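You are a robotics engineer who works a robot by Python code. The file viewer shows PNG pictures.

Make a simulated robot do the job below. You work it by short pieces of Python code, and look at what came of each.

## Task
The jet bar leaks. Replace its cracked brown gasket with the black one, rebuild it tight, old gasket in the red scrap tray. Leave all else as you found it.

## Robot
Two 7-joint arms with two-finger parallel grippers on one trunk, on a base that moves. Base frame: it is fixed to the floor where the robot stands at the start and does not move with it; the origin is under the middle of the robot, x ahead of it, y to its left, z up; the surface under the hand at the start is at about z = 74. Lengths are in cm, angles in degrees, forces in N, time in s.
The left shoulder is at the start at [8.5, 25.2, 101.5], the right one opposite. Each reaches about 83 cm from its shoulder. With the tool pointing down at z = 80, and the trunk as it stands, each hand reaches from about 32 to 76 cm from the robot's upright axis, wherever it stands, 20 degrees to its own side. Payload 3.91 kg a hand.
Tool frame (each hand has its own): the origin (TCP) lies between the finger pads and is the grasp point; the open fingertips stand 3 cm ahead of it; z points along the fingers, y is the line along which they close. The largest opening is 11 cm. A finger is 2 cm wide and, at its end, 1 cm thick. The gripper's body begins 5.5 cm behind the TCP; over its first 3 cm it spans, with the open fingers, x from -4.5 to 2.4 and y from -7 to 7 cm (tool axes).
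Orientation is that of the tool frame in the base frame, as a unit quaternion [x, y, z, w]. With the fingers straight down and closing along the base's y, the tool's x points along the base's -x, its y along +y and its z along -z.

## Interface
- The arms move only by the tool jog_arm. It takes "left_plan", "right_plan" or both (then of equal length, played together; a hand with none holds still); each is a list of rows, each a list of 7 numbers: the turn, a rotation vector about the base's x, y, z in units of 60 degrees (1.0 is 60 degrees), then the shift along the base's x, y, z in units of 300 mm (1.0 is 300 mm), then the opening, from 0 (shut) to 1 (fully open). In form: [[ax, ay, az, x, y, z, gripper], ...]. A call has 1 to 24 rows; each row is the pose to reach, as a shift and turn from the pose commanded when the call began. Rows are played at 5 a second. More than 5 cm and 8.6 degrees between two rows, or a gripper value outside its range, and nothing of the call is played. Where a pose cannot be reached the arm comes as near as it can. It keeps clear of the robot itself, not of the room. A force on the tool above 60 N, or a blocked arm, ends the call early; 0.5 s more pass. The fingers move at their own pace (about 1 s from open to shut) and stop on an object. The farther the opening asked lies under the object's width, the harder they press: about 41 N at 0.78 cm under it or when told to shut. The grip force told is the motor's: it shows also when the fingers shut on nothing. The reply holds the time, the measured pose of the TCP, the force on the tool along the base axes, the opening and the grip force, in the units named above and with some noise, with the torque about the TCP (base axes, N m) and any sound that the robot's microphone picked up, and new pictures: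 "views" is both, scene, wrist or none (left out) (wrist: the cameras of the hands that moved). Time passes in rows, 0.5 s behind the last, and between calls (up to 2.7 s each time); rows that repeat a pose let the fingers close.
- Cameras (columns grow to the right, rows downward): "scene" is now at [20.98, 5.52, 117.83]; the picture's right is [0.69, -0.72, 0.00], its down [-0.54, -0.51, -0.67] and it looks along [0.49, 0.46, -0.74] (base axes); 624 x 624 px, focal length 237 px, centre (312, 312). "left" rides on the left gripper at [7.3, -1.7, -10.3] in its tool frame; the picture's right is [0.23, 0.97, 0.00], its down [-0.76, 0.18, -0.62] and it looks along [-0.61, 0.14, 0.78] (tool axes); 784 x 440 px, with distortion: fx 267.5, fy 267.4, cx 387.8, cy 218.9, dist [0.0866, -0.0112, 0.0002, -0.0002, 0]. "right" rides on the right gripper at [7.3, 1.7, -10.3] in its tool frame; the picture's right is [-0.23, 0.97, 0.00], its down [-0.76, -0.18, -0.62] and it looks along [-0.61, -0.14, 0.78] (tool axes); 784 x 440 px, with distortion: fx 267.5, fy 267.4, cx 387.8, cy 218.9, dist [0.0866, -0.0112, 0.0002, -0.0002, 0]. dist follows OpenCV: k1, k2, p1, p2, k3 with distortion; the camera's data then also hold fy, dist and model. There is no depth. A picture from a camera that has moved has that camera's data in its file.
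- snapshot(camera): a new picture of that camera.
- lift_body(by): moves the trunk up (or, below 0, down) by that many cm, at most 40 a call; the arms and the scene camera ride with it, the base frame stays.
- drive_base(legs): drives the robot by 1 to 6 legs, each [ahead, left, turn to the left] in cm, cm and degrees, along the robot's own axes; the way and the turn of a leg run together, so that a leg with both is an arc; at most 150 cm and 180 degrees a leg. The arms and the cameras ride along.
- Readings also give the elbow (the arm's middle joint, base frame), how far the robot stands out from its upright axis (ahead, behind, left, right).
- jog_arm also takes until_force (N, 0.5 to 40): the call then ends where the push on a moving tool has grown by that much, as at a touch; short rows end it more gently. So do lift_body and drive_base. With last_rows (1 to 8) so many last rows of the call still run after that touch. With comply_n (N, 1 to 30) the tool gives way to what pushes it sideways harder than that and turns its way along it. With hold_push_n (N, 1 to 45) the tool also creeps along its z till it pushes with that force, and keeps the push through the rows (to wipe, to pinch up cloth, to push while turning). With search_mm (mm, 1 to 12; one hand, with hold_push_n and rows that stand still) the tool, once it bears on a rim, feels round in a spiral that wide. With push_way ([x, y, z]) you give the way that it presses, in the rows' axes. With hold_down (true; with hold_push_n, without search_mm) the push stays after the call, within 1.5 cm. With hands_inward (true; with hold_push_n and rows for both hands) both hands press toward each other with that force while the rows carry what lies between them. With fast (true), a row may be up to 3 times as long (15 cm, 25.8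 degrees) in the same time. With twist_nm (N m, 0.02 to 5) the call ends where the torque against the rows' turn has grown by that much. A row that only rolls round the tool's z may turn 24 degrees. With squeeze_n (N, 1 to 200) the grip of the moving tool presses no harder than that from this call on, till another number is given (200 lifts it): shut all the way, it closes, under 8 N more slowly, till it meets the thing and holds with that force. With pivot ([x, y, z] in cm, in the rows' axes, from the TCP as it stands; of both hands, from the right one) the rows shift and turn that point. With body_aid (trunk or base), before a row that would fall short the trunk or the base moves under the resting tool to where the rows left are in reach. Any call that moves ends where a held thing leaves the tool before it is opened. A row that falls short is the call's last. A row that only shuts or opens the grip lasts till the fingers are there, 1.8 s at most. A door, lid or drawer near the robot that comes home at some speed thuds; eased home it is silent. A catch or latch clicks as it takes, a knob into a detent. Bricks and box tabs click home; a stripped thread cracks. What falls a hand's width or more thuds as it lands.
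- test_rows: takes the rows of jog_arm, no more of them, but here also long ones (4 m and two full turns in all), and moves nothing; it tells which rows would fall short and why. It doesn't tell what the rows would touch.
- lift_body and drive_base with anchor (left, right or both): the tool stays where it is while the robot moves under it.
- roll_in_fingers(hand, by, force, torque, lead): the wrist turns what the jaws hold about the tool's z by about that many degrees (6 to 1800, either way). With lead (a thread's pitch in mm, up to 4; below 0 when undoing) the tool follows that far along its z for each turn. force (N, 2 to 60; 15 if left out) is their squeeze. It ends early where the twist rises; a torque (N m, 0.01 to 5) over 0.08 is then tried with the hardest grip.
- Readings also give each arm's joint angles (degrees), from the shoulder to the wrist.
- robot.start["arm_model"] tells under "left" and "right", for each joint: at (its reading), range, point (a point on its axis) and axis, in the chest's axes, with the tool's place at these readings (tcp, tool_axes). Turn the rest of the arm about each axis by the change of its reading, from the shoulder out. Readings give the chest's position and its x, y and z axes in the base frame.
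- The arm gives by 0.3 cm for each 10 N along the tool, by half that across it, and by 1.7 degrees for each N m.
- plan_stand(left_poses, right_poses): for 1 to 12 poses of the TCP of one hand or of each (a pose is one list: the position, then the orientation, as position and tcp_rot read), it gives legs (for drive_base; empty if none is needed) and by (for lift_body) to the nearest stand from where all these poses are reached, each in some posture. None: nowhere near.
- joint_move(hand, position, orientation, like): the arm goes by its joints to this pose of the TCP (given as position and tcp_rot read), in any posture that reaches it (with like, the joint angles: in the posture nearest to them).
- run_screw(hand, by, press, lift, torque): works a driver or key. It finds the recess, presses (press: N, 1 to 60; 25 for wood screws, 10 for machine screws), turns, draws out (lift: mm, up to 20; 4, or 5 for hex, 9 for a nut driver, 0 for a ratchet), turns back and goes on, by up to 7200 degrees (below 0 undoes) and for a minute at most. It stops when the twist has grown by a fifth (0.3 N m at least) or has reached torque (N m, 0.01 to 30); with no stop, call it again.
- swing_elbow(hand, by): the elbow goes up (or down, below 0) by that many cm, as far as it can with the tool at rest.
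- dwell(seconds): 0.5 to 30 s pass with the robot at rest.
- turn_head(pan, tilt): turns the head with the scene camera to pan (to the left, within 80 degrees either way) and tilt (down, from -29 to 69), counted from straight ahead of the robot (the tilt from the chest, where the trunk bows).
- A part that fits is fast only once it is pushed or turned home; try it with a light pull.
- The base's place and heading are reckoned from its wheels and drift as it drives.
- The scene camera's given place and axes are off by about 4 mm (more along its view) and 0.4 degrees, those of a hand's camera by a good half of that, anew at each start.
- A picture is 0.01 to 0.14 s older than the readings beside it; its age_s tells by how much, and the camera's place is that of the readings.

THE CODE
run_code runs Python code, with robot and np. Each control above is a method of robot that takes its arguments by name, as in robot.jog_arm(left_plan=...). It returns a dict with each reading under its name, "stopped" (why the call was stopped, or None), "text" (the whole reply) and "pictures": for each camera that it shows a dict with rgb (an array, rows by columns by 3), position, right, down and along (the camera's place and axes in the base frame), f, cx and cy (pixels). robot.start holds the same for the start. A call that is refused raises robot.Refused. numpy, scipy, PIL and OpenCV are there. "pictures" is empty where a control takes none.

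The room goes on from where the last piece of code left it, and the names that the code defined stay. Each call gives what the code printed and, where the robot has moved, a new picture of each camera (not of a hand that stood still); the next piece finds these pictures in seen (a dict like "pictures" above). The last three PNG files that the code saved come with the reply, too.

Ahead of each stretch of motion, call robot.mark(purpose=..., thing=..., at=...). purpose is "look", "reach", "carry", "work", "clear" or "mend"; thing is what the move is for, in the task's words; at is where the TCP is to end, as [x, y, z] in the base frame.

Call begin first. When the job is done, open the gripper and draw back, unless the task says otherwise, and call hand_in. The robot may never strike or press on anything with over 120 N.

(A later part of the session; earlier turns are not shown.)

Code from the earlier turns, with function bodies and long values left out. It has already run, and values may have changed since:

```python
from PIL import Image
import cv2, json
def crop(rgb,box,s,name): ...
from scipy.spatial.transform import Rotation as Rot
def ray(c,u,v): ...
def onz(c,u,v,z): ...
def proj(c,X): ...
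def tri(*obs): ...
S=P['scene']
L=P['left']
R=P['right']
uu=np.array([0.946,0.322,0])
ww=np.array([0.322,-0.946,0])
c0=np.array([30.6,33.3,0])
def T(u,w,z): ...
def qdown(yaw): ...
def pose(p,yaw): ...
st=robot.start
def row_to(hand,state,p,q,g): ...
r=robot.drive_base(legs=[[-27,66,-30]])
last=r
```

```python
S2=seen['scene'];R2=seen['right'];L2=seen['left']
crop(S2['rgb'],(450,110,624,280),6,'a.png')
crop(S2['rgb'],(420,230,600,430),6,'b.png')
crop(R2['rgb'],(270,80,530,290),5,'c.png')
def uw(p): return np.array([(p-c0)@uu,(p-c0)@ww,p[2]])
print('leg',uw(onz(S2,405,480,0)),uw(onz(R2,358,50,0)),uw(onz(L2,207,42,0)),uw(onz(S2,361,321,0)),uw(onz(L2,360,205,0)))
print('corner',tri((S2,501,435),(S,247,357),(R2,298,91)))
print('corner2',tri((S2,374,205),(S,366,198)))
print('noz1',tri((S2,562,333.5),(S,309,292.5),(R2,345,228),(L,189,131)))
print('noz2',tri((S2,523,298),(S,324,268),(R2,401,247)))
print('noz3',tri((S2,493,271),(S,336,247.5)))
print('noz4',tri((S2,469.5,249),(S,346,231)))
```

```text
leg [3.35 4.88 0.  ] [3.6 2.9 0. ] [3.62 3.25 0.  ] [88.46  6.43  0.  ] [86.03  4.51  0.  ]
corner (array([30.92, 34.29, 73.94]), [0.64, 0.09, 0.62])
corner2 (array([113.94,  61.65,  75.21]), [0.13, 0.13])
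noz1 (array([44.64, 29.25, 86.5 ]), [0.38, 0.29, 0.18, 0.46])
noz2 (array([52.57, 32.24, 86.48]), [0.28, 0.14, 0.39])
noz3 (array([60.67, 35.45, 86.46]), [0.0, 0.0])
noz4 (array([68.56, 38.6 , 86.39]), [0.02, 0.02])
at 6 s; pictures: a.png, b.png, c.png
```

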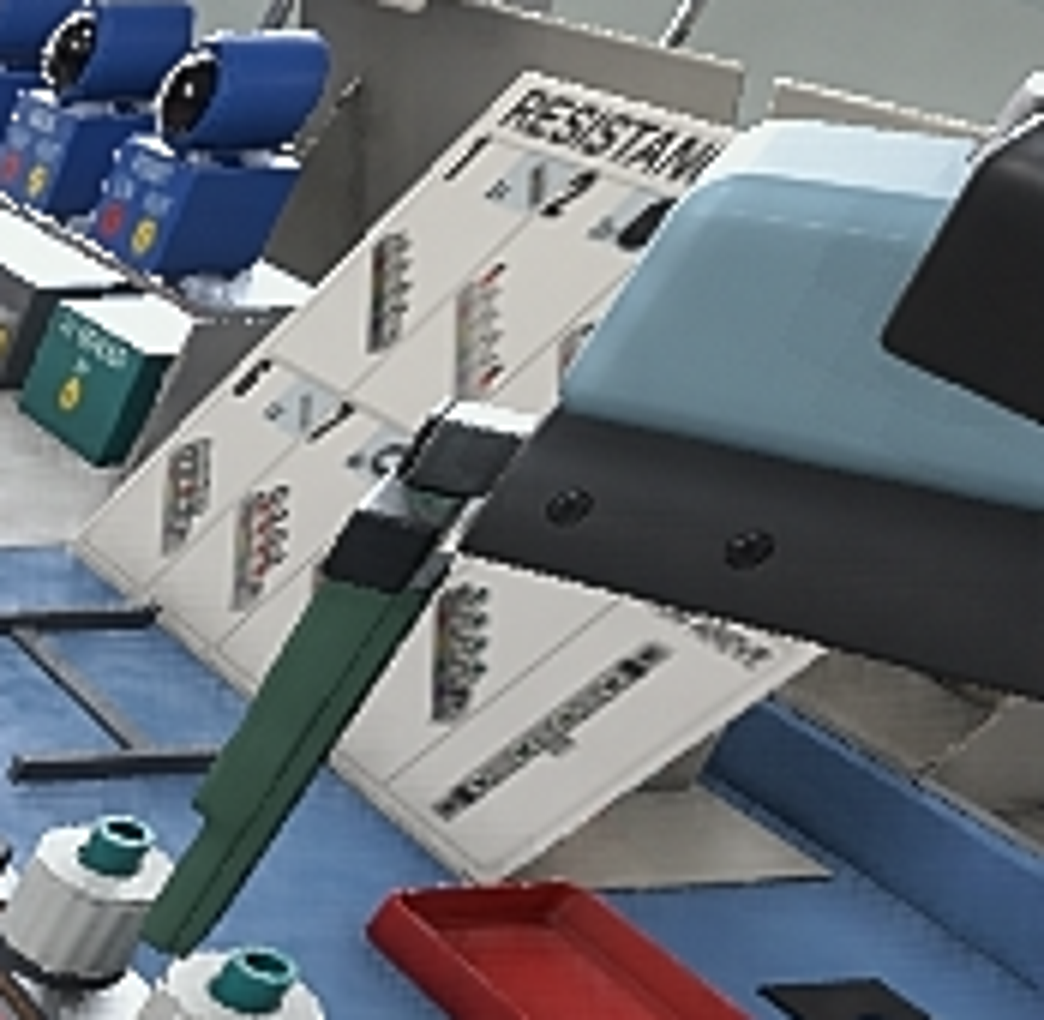

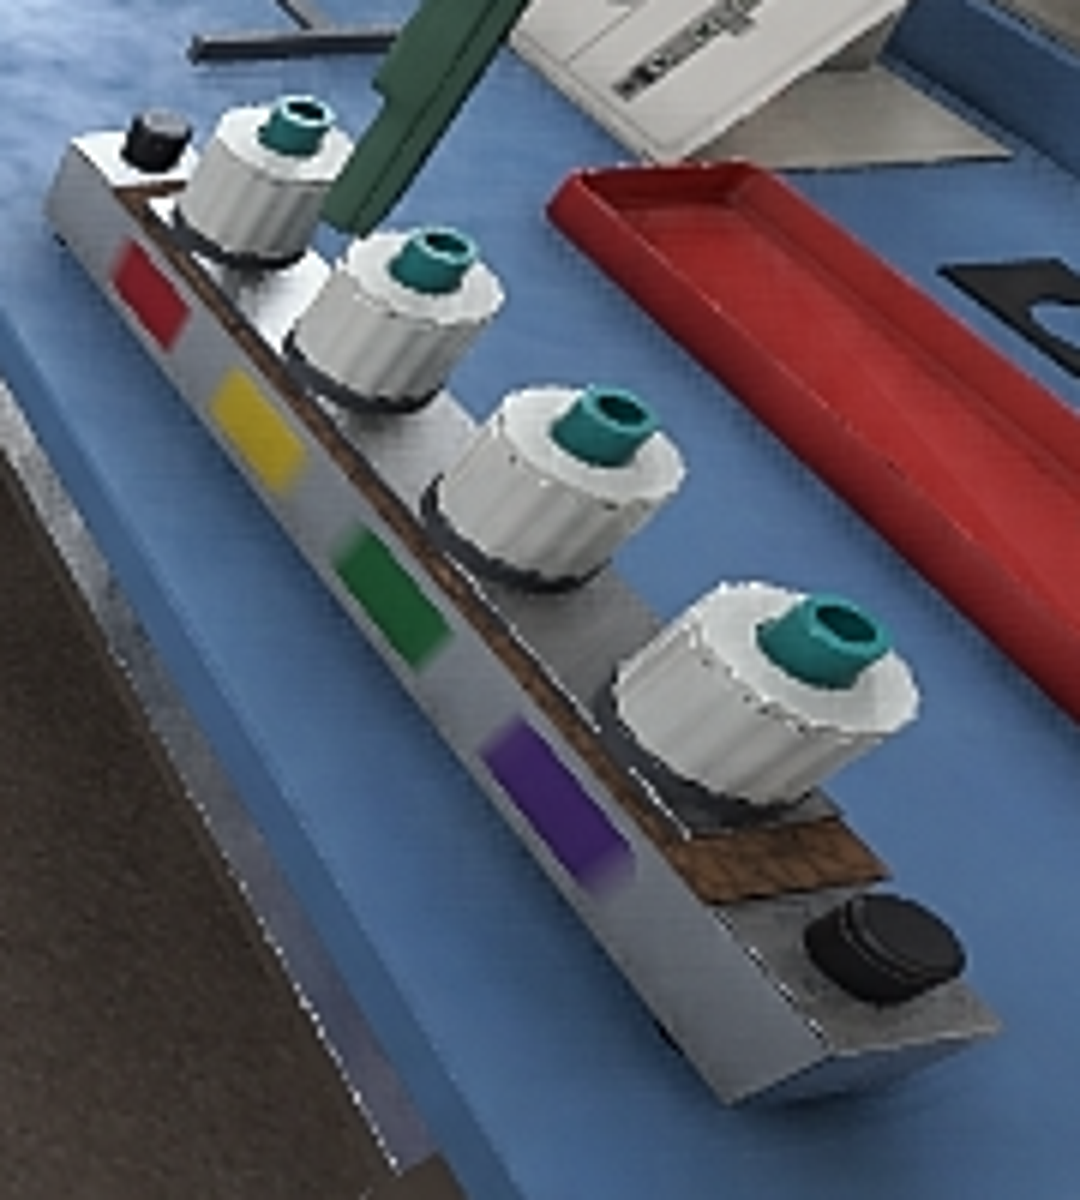

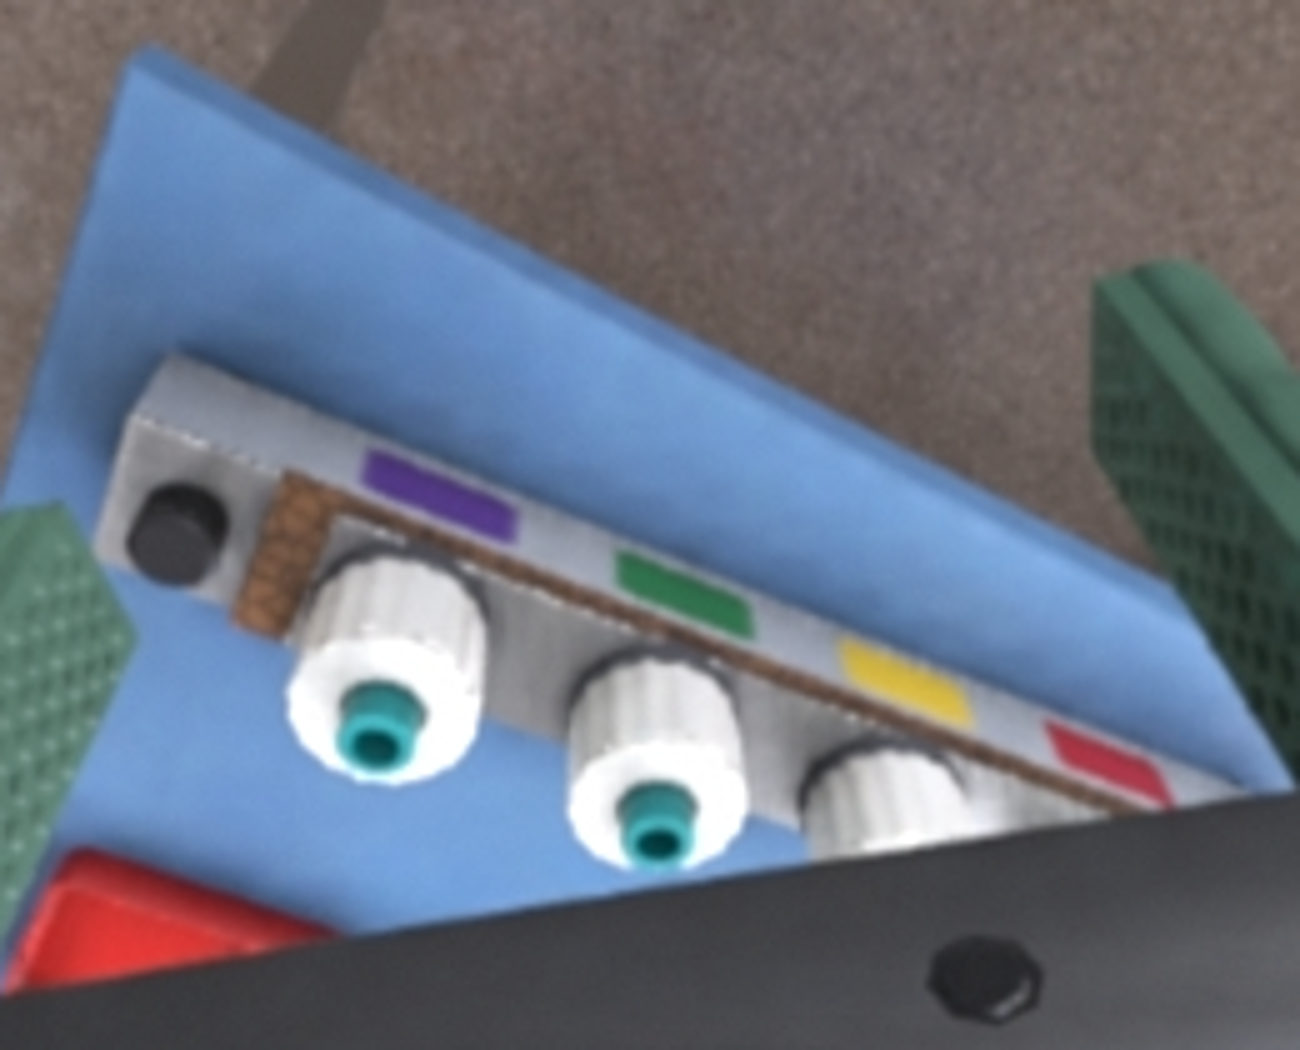

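```python
AM=robot.start['arm_model']
def fk_chest(hand,q):
    m=AM[hand];Rr=np.eye(3);t=np.zeros(3);pts=[];axs=[]
    for i in range(7):
        a=np.array(m['axis'][i]);a=a/np.linalg.norm(a);p=np.array(m['point'][i])
        pts.append(Rr@p+t);axs.append(Rr@a)
        Ri=Rot.from_rotvec(a*np.radians(q[i]-m['at'][i])).as_matrix()
        t=t+Rr@(p-Ri@p);Rr=Rr@Ri
    return Rr@np.array(m['tcp'])+t, Rr@np.array(m['tool_axes']).T, np.array(pts),np.array(axs)
def fk(hand,q,cp,ca):
    p,Rr,pts,axs=fk_chest(hand,q);C=np.array(ca).T
    return C@p+cp,C@Rr,pts@C.T+cp,axs@C.T
for h in('left','right'):
    p,Rr,pts,_=fk(h,st[h+'_joint angles'],np.array(st['chest position']),st['chest axes']);print(p,Rot.from_matrix(Rr).as_quat(),pts)
def ik(hand,p,Rm,q0,cp,ca,it=100):
    q=np.array(q0,float);rg=np.array(AM[hand]['range'])
    for k in range(it):
        pp,Rr,pts,axs=fk(hand,q,cp,ca)
        e=np.r_[(np.array(p)-pp)/30,Rot.from_matrix(Rm@Rr.T).as_rotvec()]
        if np.linalg.norm(e)<1e-3:break
        J=np.vstack([np.cross(axs,pp-pts).T/30,axs.T])
        dq=J.T@np.linalg.solve(J@J.T+1e-3*np.eye(6),e)
        dq*=min(1,0.3/np.abs(dq).max())
        q=np.clip(q+np.degrees(dq),rg[:,0],rg[:,1])
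    return q,np.linalg.norm(e)
# lower shelf
for z in (10,15,20,25,30): print(z,uw(onz(L2,125,72,z)),uw(onz(L2,97,112,z)),uw(onz(L2,285,246,z)))
```

```text
[ 37.14  47.83 102.77] [-0.  1. -0.  0.] [[  8.52  18.21 101.62]
 [  8.52  25.21 101.62]
 [  7.49  34.35 105.49]
 [  7.93  55.61 115.48]
 [ 17.75  54.86 118.45]
 [ 37.13  47.84 121.77]
 [ 37.14  47.84 116.27]]
[ 52.17   0.9  102.83] [-0.  1. -0.  0.] [[  8.52 -18.19 101.62]
 [  8.52 -25.19 101.62]
 [ 18.27 -25.99 103.63]
 [ 41.01 -25.05 109.39]
 [ 46.49 -17.43 113.57]
 [ 52.15   0.92 121.82]
 [ 52.16   0.91 116.33]]
10 [-3.69 27.21 10.  ] [-3.   48.43 10.  ] [78.67 48.28 10.  ]
15 [-2.11 23.25 15.  ] [-1.46 43.44 15.  ] [76.25 43.3  15.  ]
20 [-0.53 19.29 20.  ] [ 0.09 38.45 20.  ] [73.83 38.32 20.  ]
25 [ 1.05 15.33 25.  ] [ 1.63 33.47 25.  ] [71.41 33.34 25.  ]
30 [ 2.62 11.38 30.  ] [ 3.17 28.48 30.  ] [68.99 28.36 30.  ]
at 6 s; pictures: none, as the robot has not moved
```

```python
def leg_to(state,x,y,h):
    x0,y0,h0=state['robot x, y, heading'];th=h-h0;m=np.radians(h0+th/2)
    d=np.array([x-x0,y-y0]);s=np.sinc(np.radians(th)/2/np.pi)
    return [float((d[0]*np.cos(m)+d[1]*np.sin(m))/s),float((-d[0]*np.sin(m)+d[1]*np.cos(m))/s),float(th)]
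lg=leg_to(last,53.2,78.2,-68.65);print(lg)
robot.mark(purpose="reach",thing="jet bar",at=[73,30,103])
r=robot.drive_base(legs=[lg]);print(r['text']);last=r
S3a=r['pictures']['scene']
robot.mark(purpose="look",thing="jet bar",at=[73,30,103])
r=robot.turn_head(pan=0,tilt=20);print(r['text']);last=r
Image.fromarray(S3a['rgb']).resize((1248,1248),Image.BICUBIC).save('a.png')
```

```text
[33.97083869325235, 53.811547580679196, -38.550000000000004]
clock: 11.3
left_position: [110.96, 62.06, 102.69]
left_tcp_rot: [0.563, 0.826, 0.0, -0.001]
left_contact_force: [0.2, 0.3, 0.2]
left_torque: [0.02, 0.04, 0.0]
left_finger_gap: 11.01
left_grip_force: 0.1
left_joint angles: [49.8, 113.7, 3.5, 110.0, 118.5, -99.1, 20.0]
left_elbow: [107.17, 91.7, 115.33]
right_position: [72.84, 31.02, 102.71]
right_tcp_rot: [0.563, 0.826, 0.0, 0.0]
right_contact_force: [-0.7, -0.2, -0.5]
right_torque: [0.0, 0.0, -0.01]
right_finger_gap: 11.01
right_grip_force: 0.0
right_joint angles: [136.6, 4.6, -69.8, 74.1, -84.0, 113.3, -107.2]
right_elbow: [44.32, 31.92, 109.11]
trunk travel left (down, up): [-27.5, 23.9]
robot x, y, heading: [52.78, 79.12, -68.4]
stands out: [56.7, 31.9, 63.1, 32.4]
chest position: [55.41, 72.76, 102.68]
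chest axes: [[0.2994, -0.7636, -0.5721], [0.931, 0.3651, -0.0001], [0.209, -0.5326, 0.8202]]
head pan, tilt: [43.6, 47.7]
clock: 12.8
left_position: [110.96, 62.03, 102.68]
left_tcp_rot: [0.563, 0.826, 0.0, -0.001]
left_contact_force: [-0.1, -0.8, 0.6]
left_torque: [0.0, 0.01, 0.01]
left_finger_gap: 11.01
left_grip_force: 0.0
left_joint angles: [49.8, 113.7, 3.5, 110.0, 118.5, -99.1, 20.0]
left_elbow: [107.17, 91.7, 115.33]
right_position: [72.84, 30.99, 102.7]
right_tcp_rot: [0.563, 0.826, 0.0, 0.0]
right_contact_force: [1.2, -0.5, -0.7]
right_torque: [0.02, 0.01, -0.03]
right_finger_gap: 11.01
right_grip_force: 0.0
right_joint angles: [136.6, 4.6, -69.8, 74.1, -84.0, 113.3, -107.2]
right_elbow: [44.32, 31.92, 109.11]
trunk travel left (down, up): [-27.5, 23.9]
robot x, y, heading: [52.79, 79.12, -68.4]
stands out: [56.7, 31.9, 63.1, 32.4]
chest position: [55.42, 72.73, 102.68]
chest axes: [[0.2993, -0.7635, -0.5723], [0.931, 0.365, 0.0], [0.2089, -0.5328, 0.82]]
head pan, tilt: [0.0, 20.1]
at 13 s; pictures: scene, right, left, a.png
```

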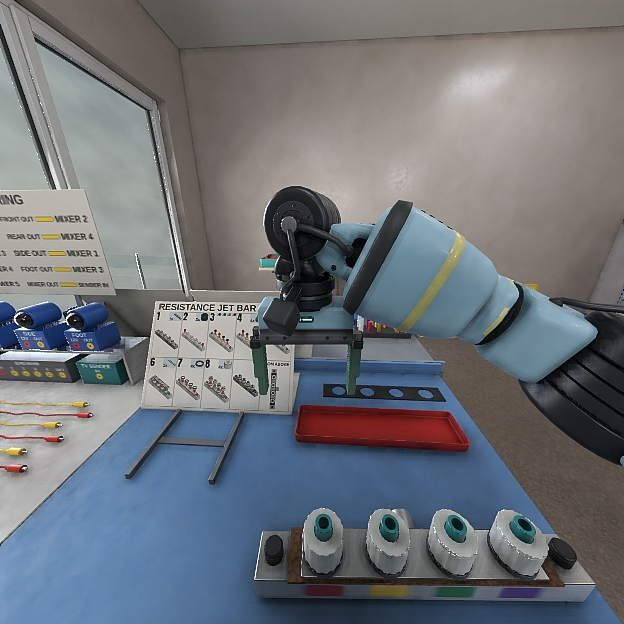

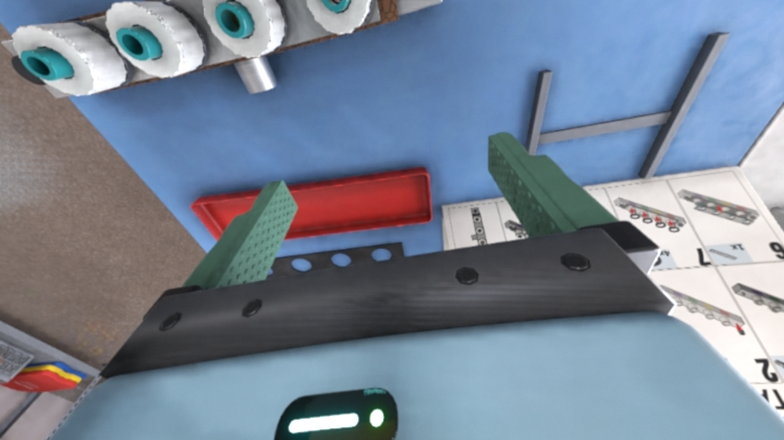

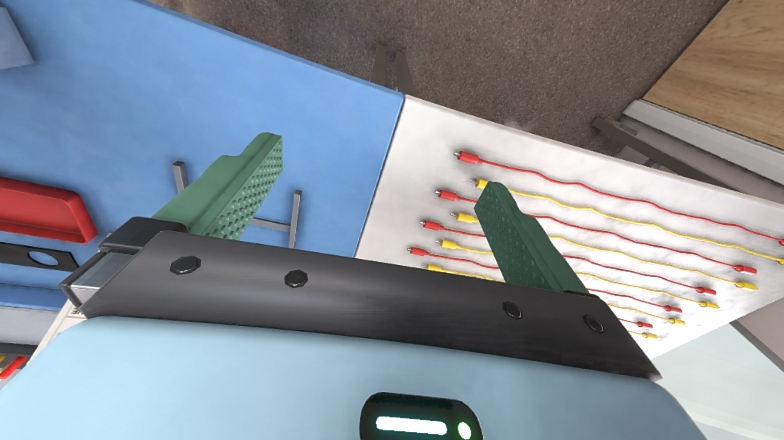

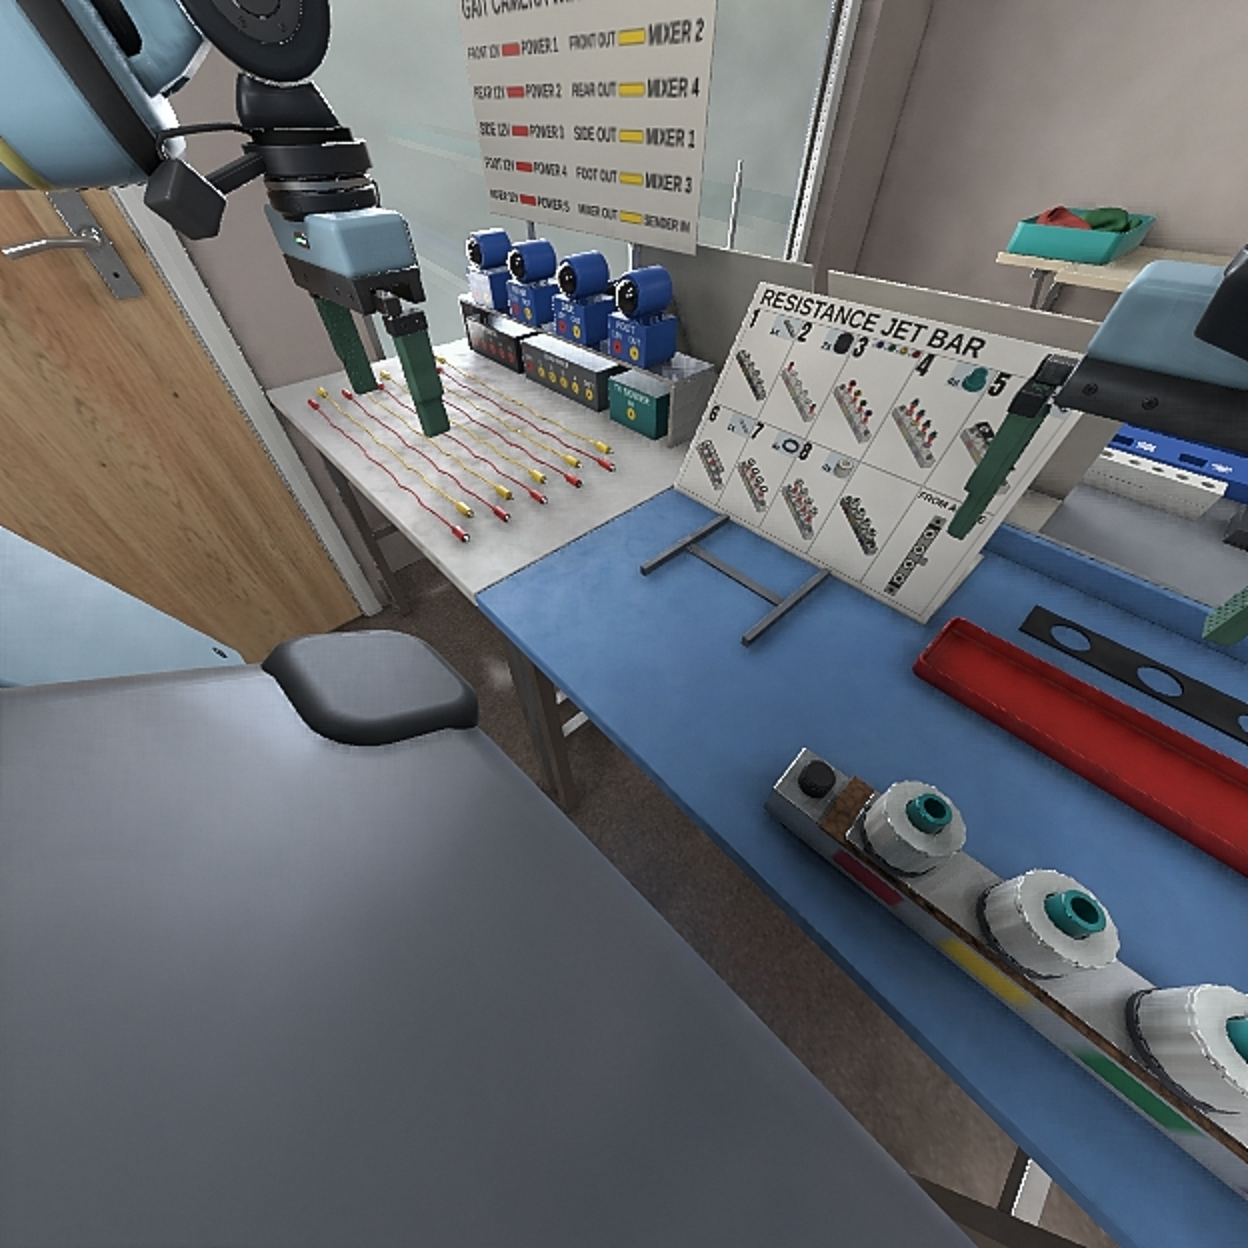

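```python
S3=seen['scene'];R3=seen['right'];L3=seen['left']
print({k:v for k,v in S3.items() if k!='rgb'})
def avgsnap(cam,n=6):
    cs=[robot.snapshot(camera=cam)['pictures'][cam] for i in range(n)]
    c=dict(cs[-1]);c['rgb']=np.mean([x['rgb'].astype(float) for x in cs],0).round().astype(np.uint8)
    for k in('position','right','down','along'): c[k]=np.mean([x[k] for x in cs],0)
    return c
def rectify(rgb,pts,W,H,name):
    M=cv2.getPerspectiveTransform(np.float32(pts),np.float32([[0,0],[W,0],[W,H],[0,H]]))
    o=cv2.warpPerspective(rgb,M,(W,H),flags=cv2.INTER_CUBIC);Image.fromarray(o).save(name)
crop(S3a['rgb'],(330,135,550,320),6,'a.png')
crop(S3['rgb'],(135,295,305,420),8,'b.png')
Image.fromarray(R3['rgb']).crop((430,150,784,440)).rotate(180).resize((1416,1160),Image.BICUBIC).save('c.png')
```

```text
{'position': array([ 61.86,  56.16, 122.1 ]), 'right': array([-0.93, -0.36,  0.  ]), 'down': array([-0.13,  0.32, -0.94]), 'along': array([ 0.34, -0.87, -0.34]), 'f': 236.9, 'cx': 312.0, 'cy': 312.0, 'age_s': 0.046}
at 13 s; pictures: a.png, b.png, c.png
```

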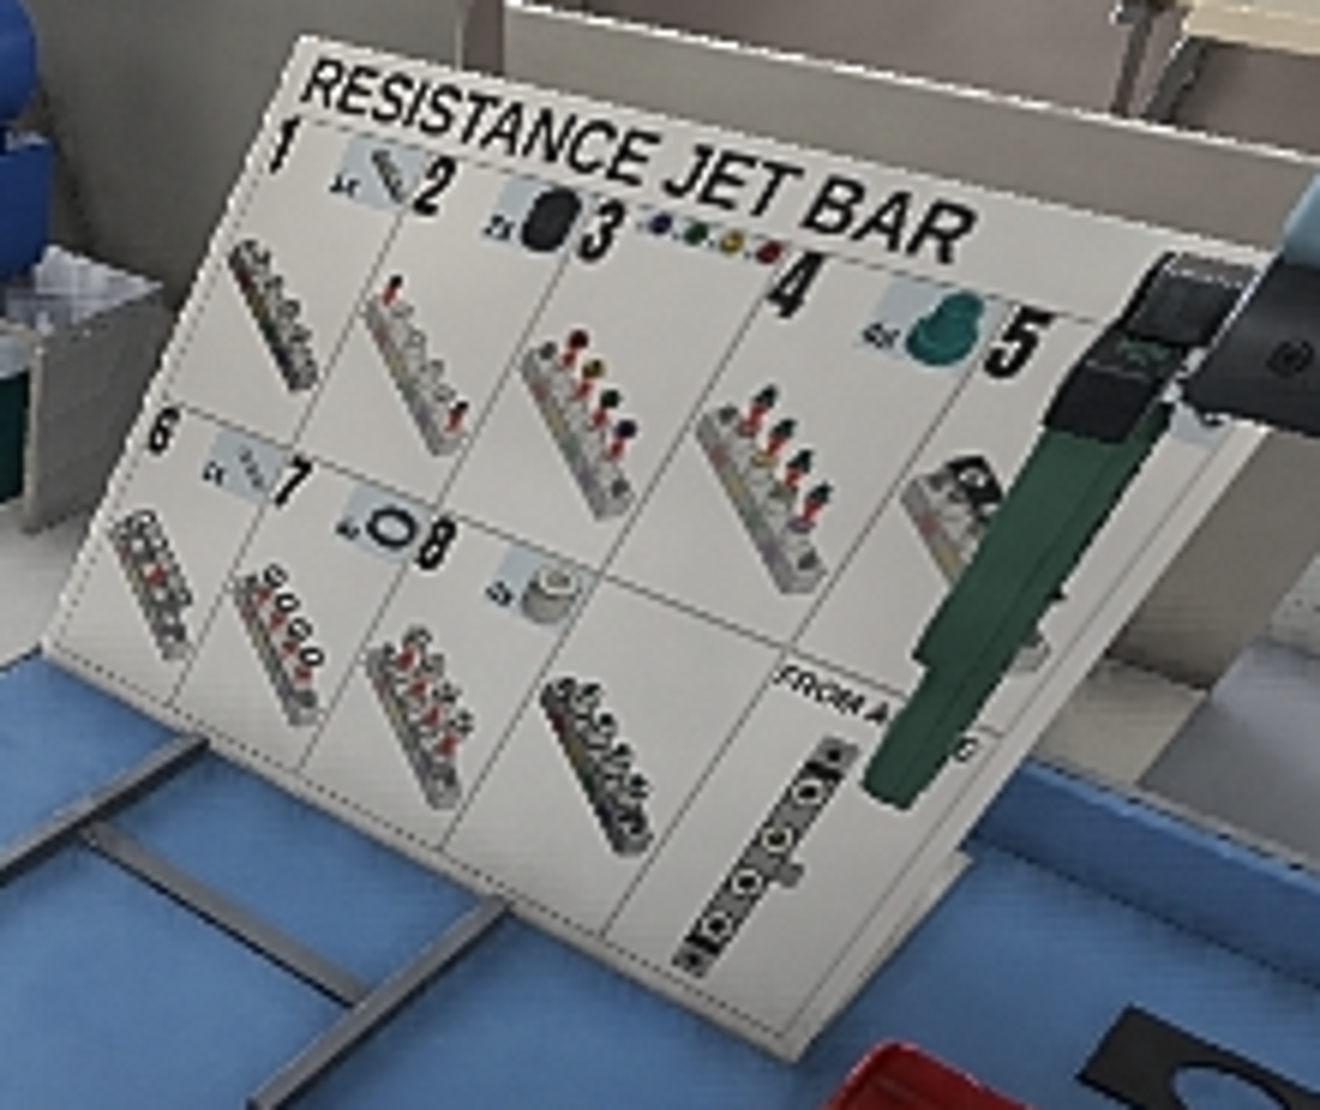

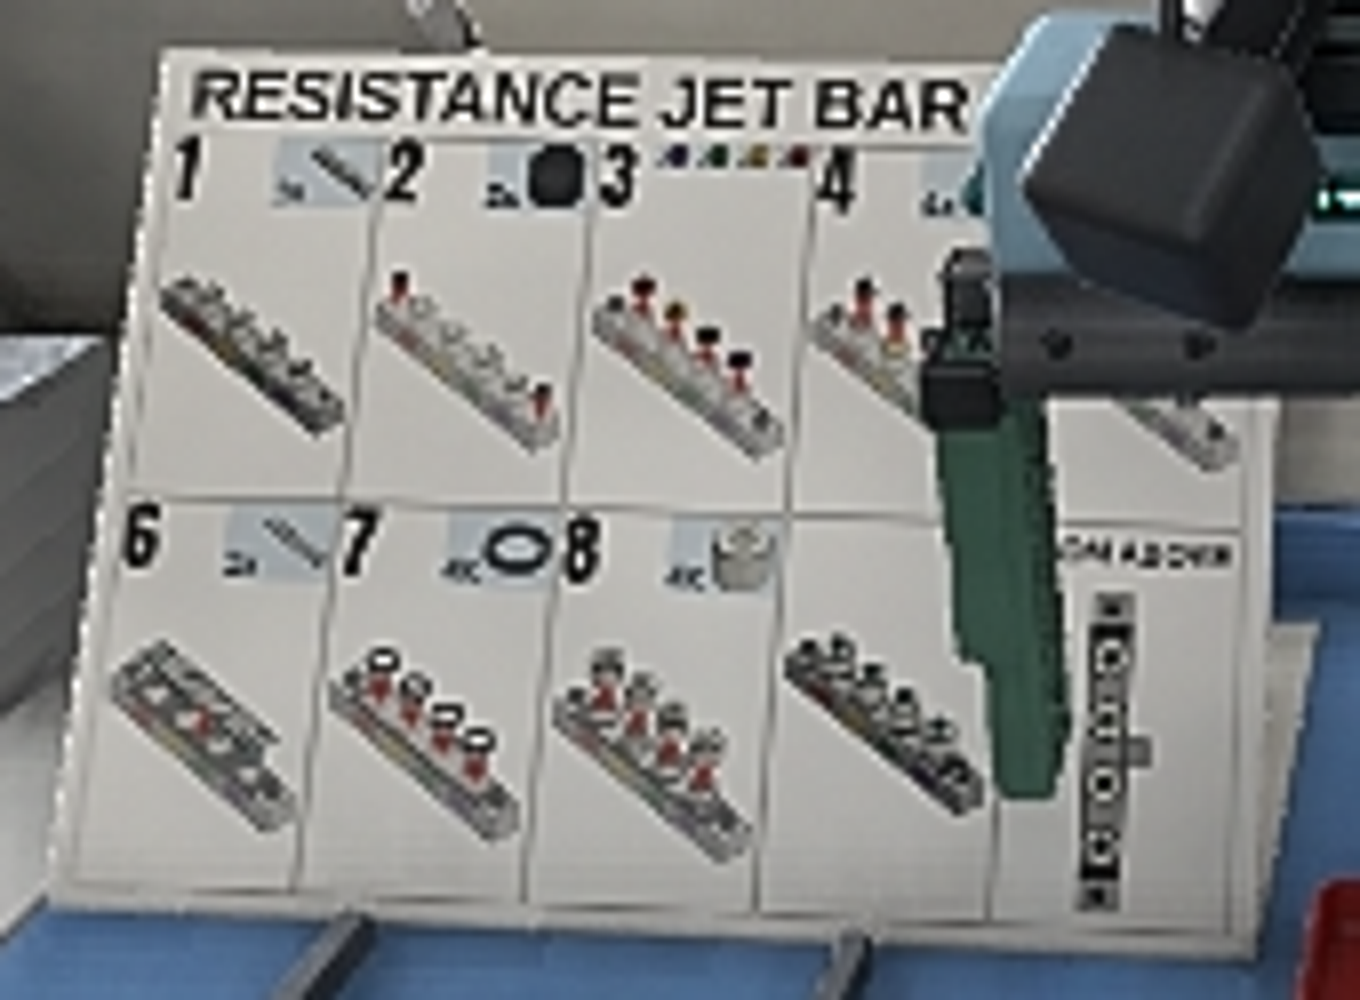

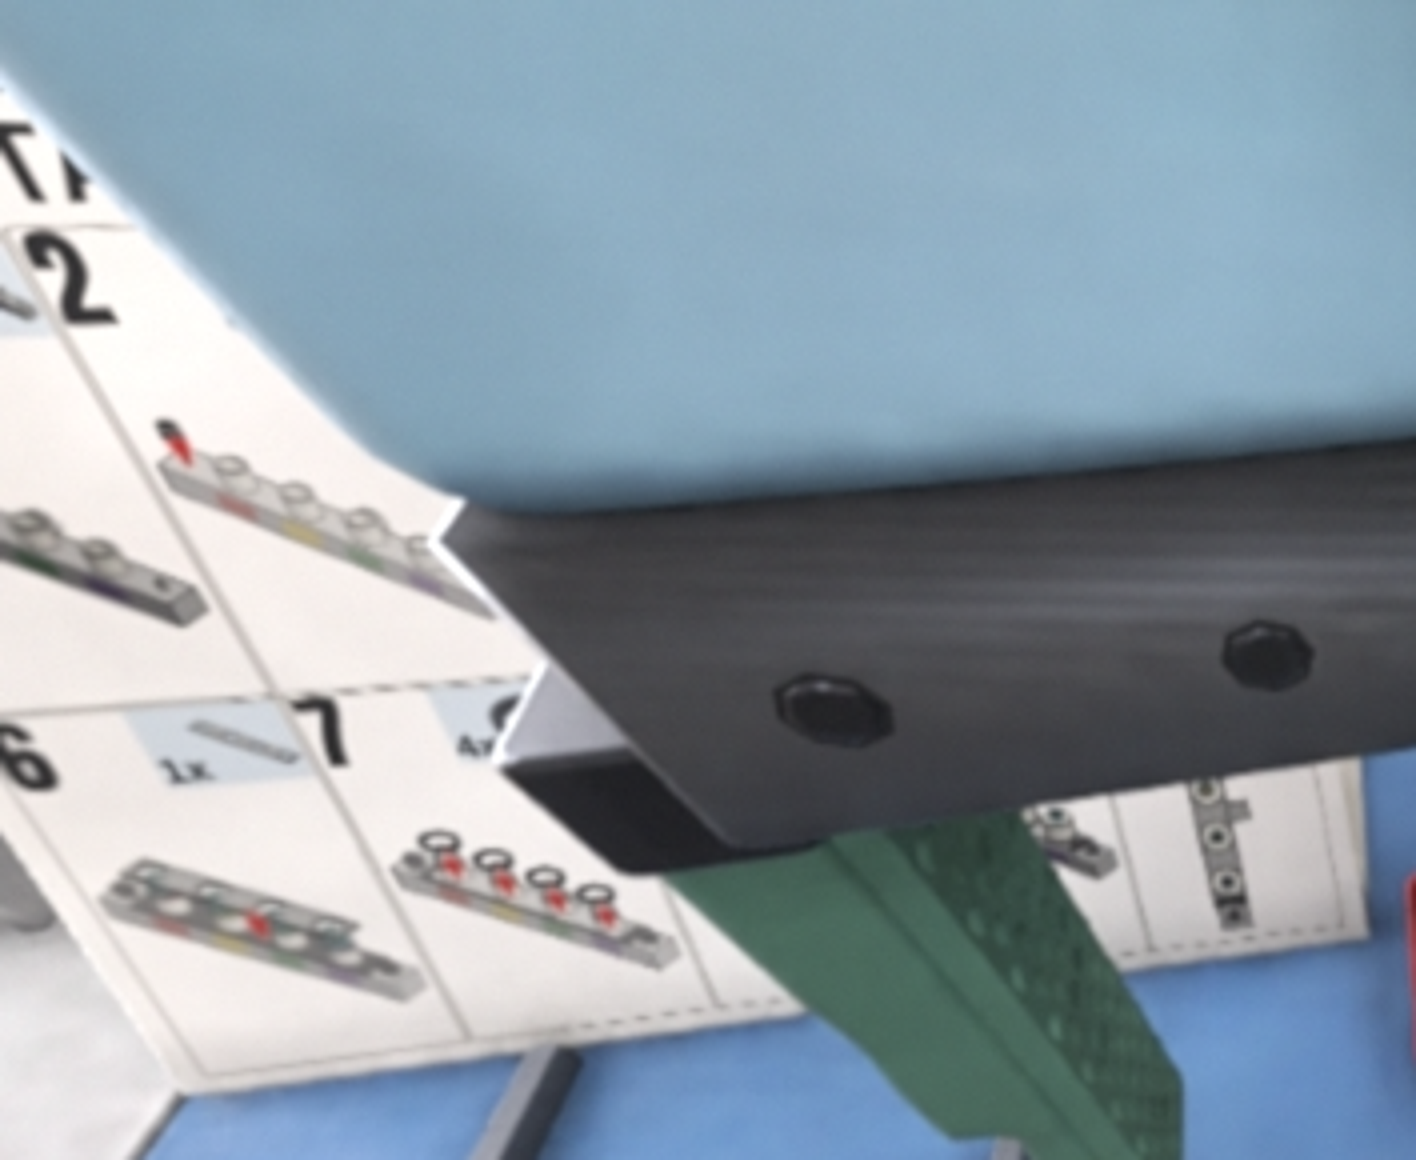

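```python
H0=-68.4;O0=np.array([52.79,79.12,0]);RW=Rot.from_euler('z',H0,degrees=True);MW=RW.as_matrix()
def toW(p): return (np.array(p,float)-O0)@MW
def toB(p): return np.array(p,float)@MW.T+O0
def camW(c):
    d=dict(c);d['position']=toW(c['position'])
    for k in('right','down','along'): d[k]=np.array(c[k])@MW
    return d
S3m=avgsnap('scene');R3m=avgsnap('right')
s3,s3a,r3,l3,s1,s2,r2,l1,r1=[camW(c) for c in(S3m,S3a,R3m,L3,S,S2,R2,L,R)]
def gcrop(c,box,s,name,pts=None,step=10):
    rgb=c['rgb'] if isinstance(c,dict) else c
    im=np.array(Image.fromarray(rgb).crop(box).resize((int((box[2]-box[0])*s),int((box[3]-box[1])*s)),Image.BICUBIC))
    for u in range((box[0]//step+1)*step,box[2],step):
        x=int((u+.5-box[0])*s);cv2.line(im,(x,0),(x,8),(255,255,0),1)
        if u%(2*step)==0: cv2.putText(im,str(u),(x-14,22),0,0.45,(255,255,0),1)
    for v in range((box[1]//step+1)*step,box[3],step):
        y=int((v+.5-box[1])*s);cv2.line(im,(0,y),(8,y),(255,255,0),1)
        if v%(2*step)==0: cv2.putText(im,str(v),(10,y+5),0,0.45,(255,255,0),1)
    if pts is not None:
        for u,v in proj(c,pts):
            if np.isfinite(u) and abs(u)<5000 and abs(v)<5000: cv2.circle(im,(int(round((u+.5-box[0])*s-.5)),int(round((v+.5-box[1])*s-.5))),1,(255,0,255),-1)
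    Image.fromarray(im).save(name)
gcrop(s3,(245,495,435,610),8,'a.png')
gcrop(s3,(420,495,610,610),8,'b.png')
gcrop(r3,(0,0,450,110),3.5,'c.png')
```

```text
at 13 s; pictures: a.png, b.png, c.png
```

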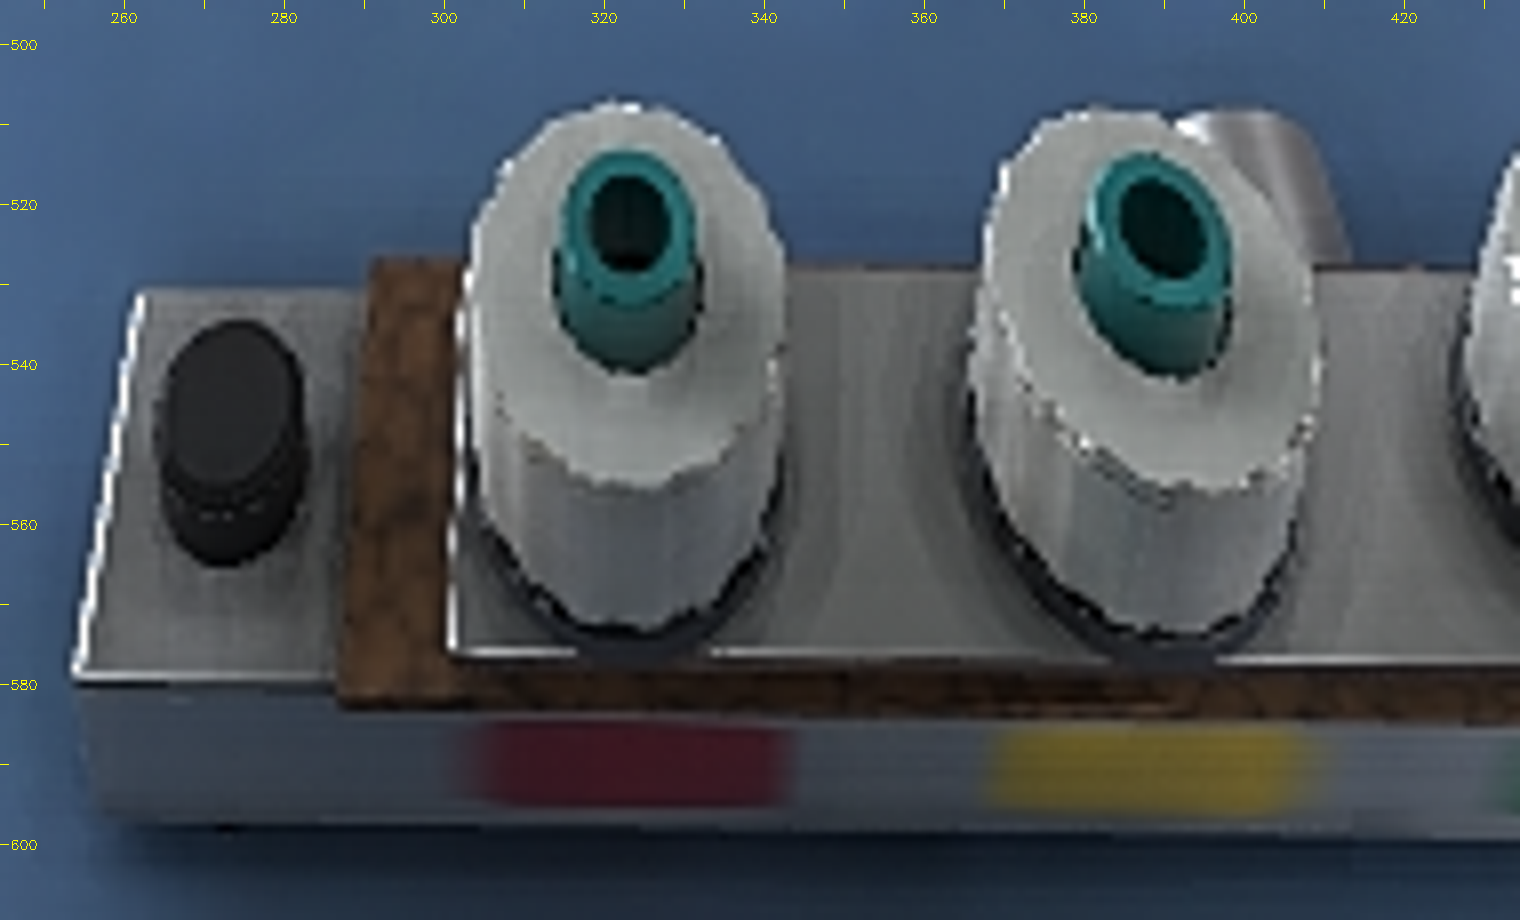

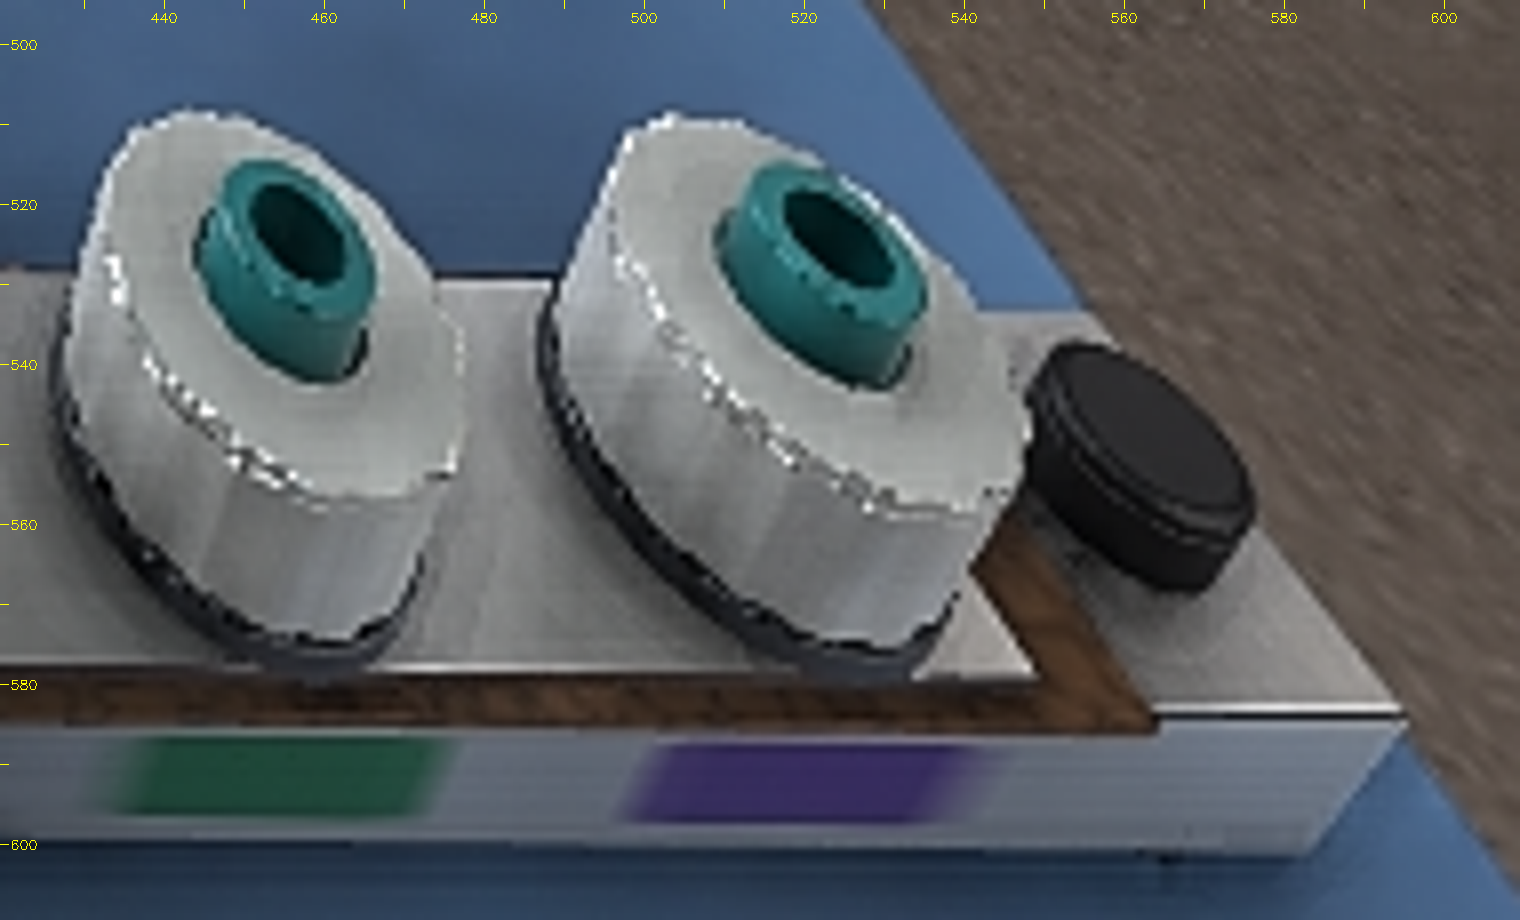

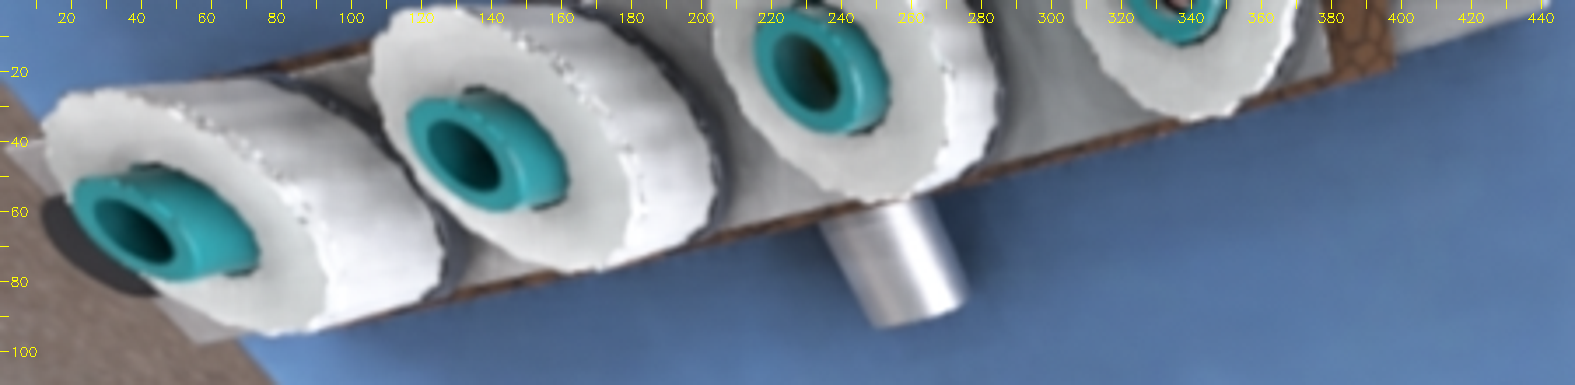

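```python
def cp_(x,y,box,s): return (x/s+box[0]-.5,y/s+box[1]-.5)
A=lambda x,y:cp_(x,y,(245,495),8);B=lambda x,y:cp_(x,y,(420,495),8);C=lambda x,y:cp_(x,y,(0,0),3.5)
print('n1',tri((s3,*B(840,237)),(r3,*C(133,230))),tri((s3,*B(840,237)),(r3,*C(133,230)),(s2,562,333.5),(s1,309,292.5),(r2,345,228),(l1,189,131)))
print('n2',tri((s3,*B(296,234)),(r3,*C(463,155))))
print('n3',tri((s3,*A(1163,228)),(r3,*C(805,74))))
print('n4',tri((s3,*A(629,223)),(s3a,465.5,404.5)),onz(s3,*A(629,223),86.4))
for n,p,z in [('barFL',A(76,680),78.5),('barBL',A(140,291),78.5),('barFR',B(1406,714),78.5),('barBR',B(1085,311),78.5),('gFL',A(337,700),78.8),('gBL',A(372,257),78.8),('gFR',B(1158,724),78.8),('sFL',A(449,655),79),('sFR',B(1036,673),79),('botL',A(100,824),74.3),('botR',B(1310,856),74.3)]:
    print(n,onz(s3,*p,z))
print('gBL',tri((s3,*A(372,257)),(r3,*C(1396,68))))
print('barBR',tri((s3,*B(1085,311)),(r3,*C(200,344))))
print('cap4 top',[onz(s3,*A(*p),84.8) for p in[(628,103),(628,488),(472,290),(785,290)]])
print('cap4 bottom',onz(s3,*A(628,628),79.6),onz(s3,*A(628,660),79.1))
gcrop(s3,(285,370,485,460),7,'a.png')
gcrop(r3,(180,155,450,285),5,'b.png')
```

```text
n1 (array([ 43.65, -27.11,  85.88]), [0.35, 0.35]) (array([ 43.34, -26.1 ,  86.69]), [0.65, 0.32, 0.34, 0.37, 0.24, 0.5])
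n2 (array([ 43.72, -18.4 ,  86.05]), [0.26, 0.26])
n3 (array([43.82, -9.88, 86.19]), [0.21, 0.21])
n4 (array([45.18, -1.49, 84.27]), [0.16, 0.16]) [43.9  -1.51 86.4 ]
barFL [41.83  7.52 78.5 ]
barBL [47.09  7.5  78.5 ]
barFR [ 41.28 -36.77  78.5 ]
barBR [ 46.63 -36.74  78.5 ]
gFL [41.47  3.2  78.8 ]
gBL [47.46  3.12 78.8 ]
gFR [ 41.07 -32.41  78.8 ]
sFL [41.9   1.41 79.  ]
sFR [ 41.58 -30.87  79.  ]
botL [41.72  7.44 74.3 ]
botR [ 41.2  -36.78  74.3 ]
gBL (array([46.78,  3.14, 80.06]), [0.12, 0.12])
barBR (array([ 46.24, -36.1 ,  78.77]), [0.35, 0.35])
cap4 top [array([46.56, -1.64, 84.8 ]), array([41.38, -1.4 , 84.8 ]), array([43.85,  1.02, 84.8 ]), array([43.83, -4.07, 84.8 ])]
cap4 bottom [41.97 -1.51 79.6 ] [41.79 -1.51 79.1 ]
at 13 s; pictures: a.png, b.png
```

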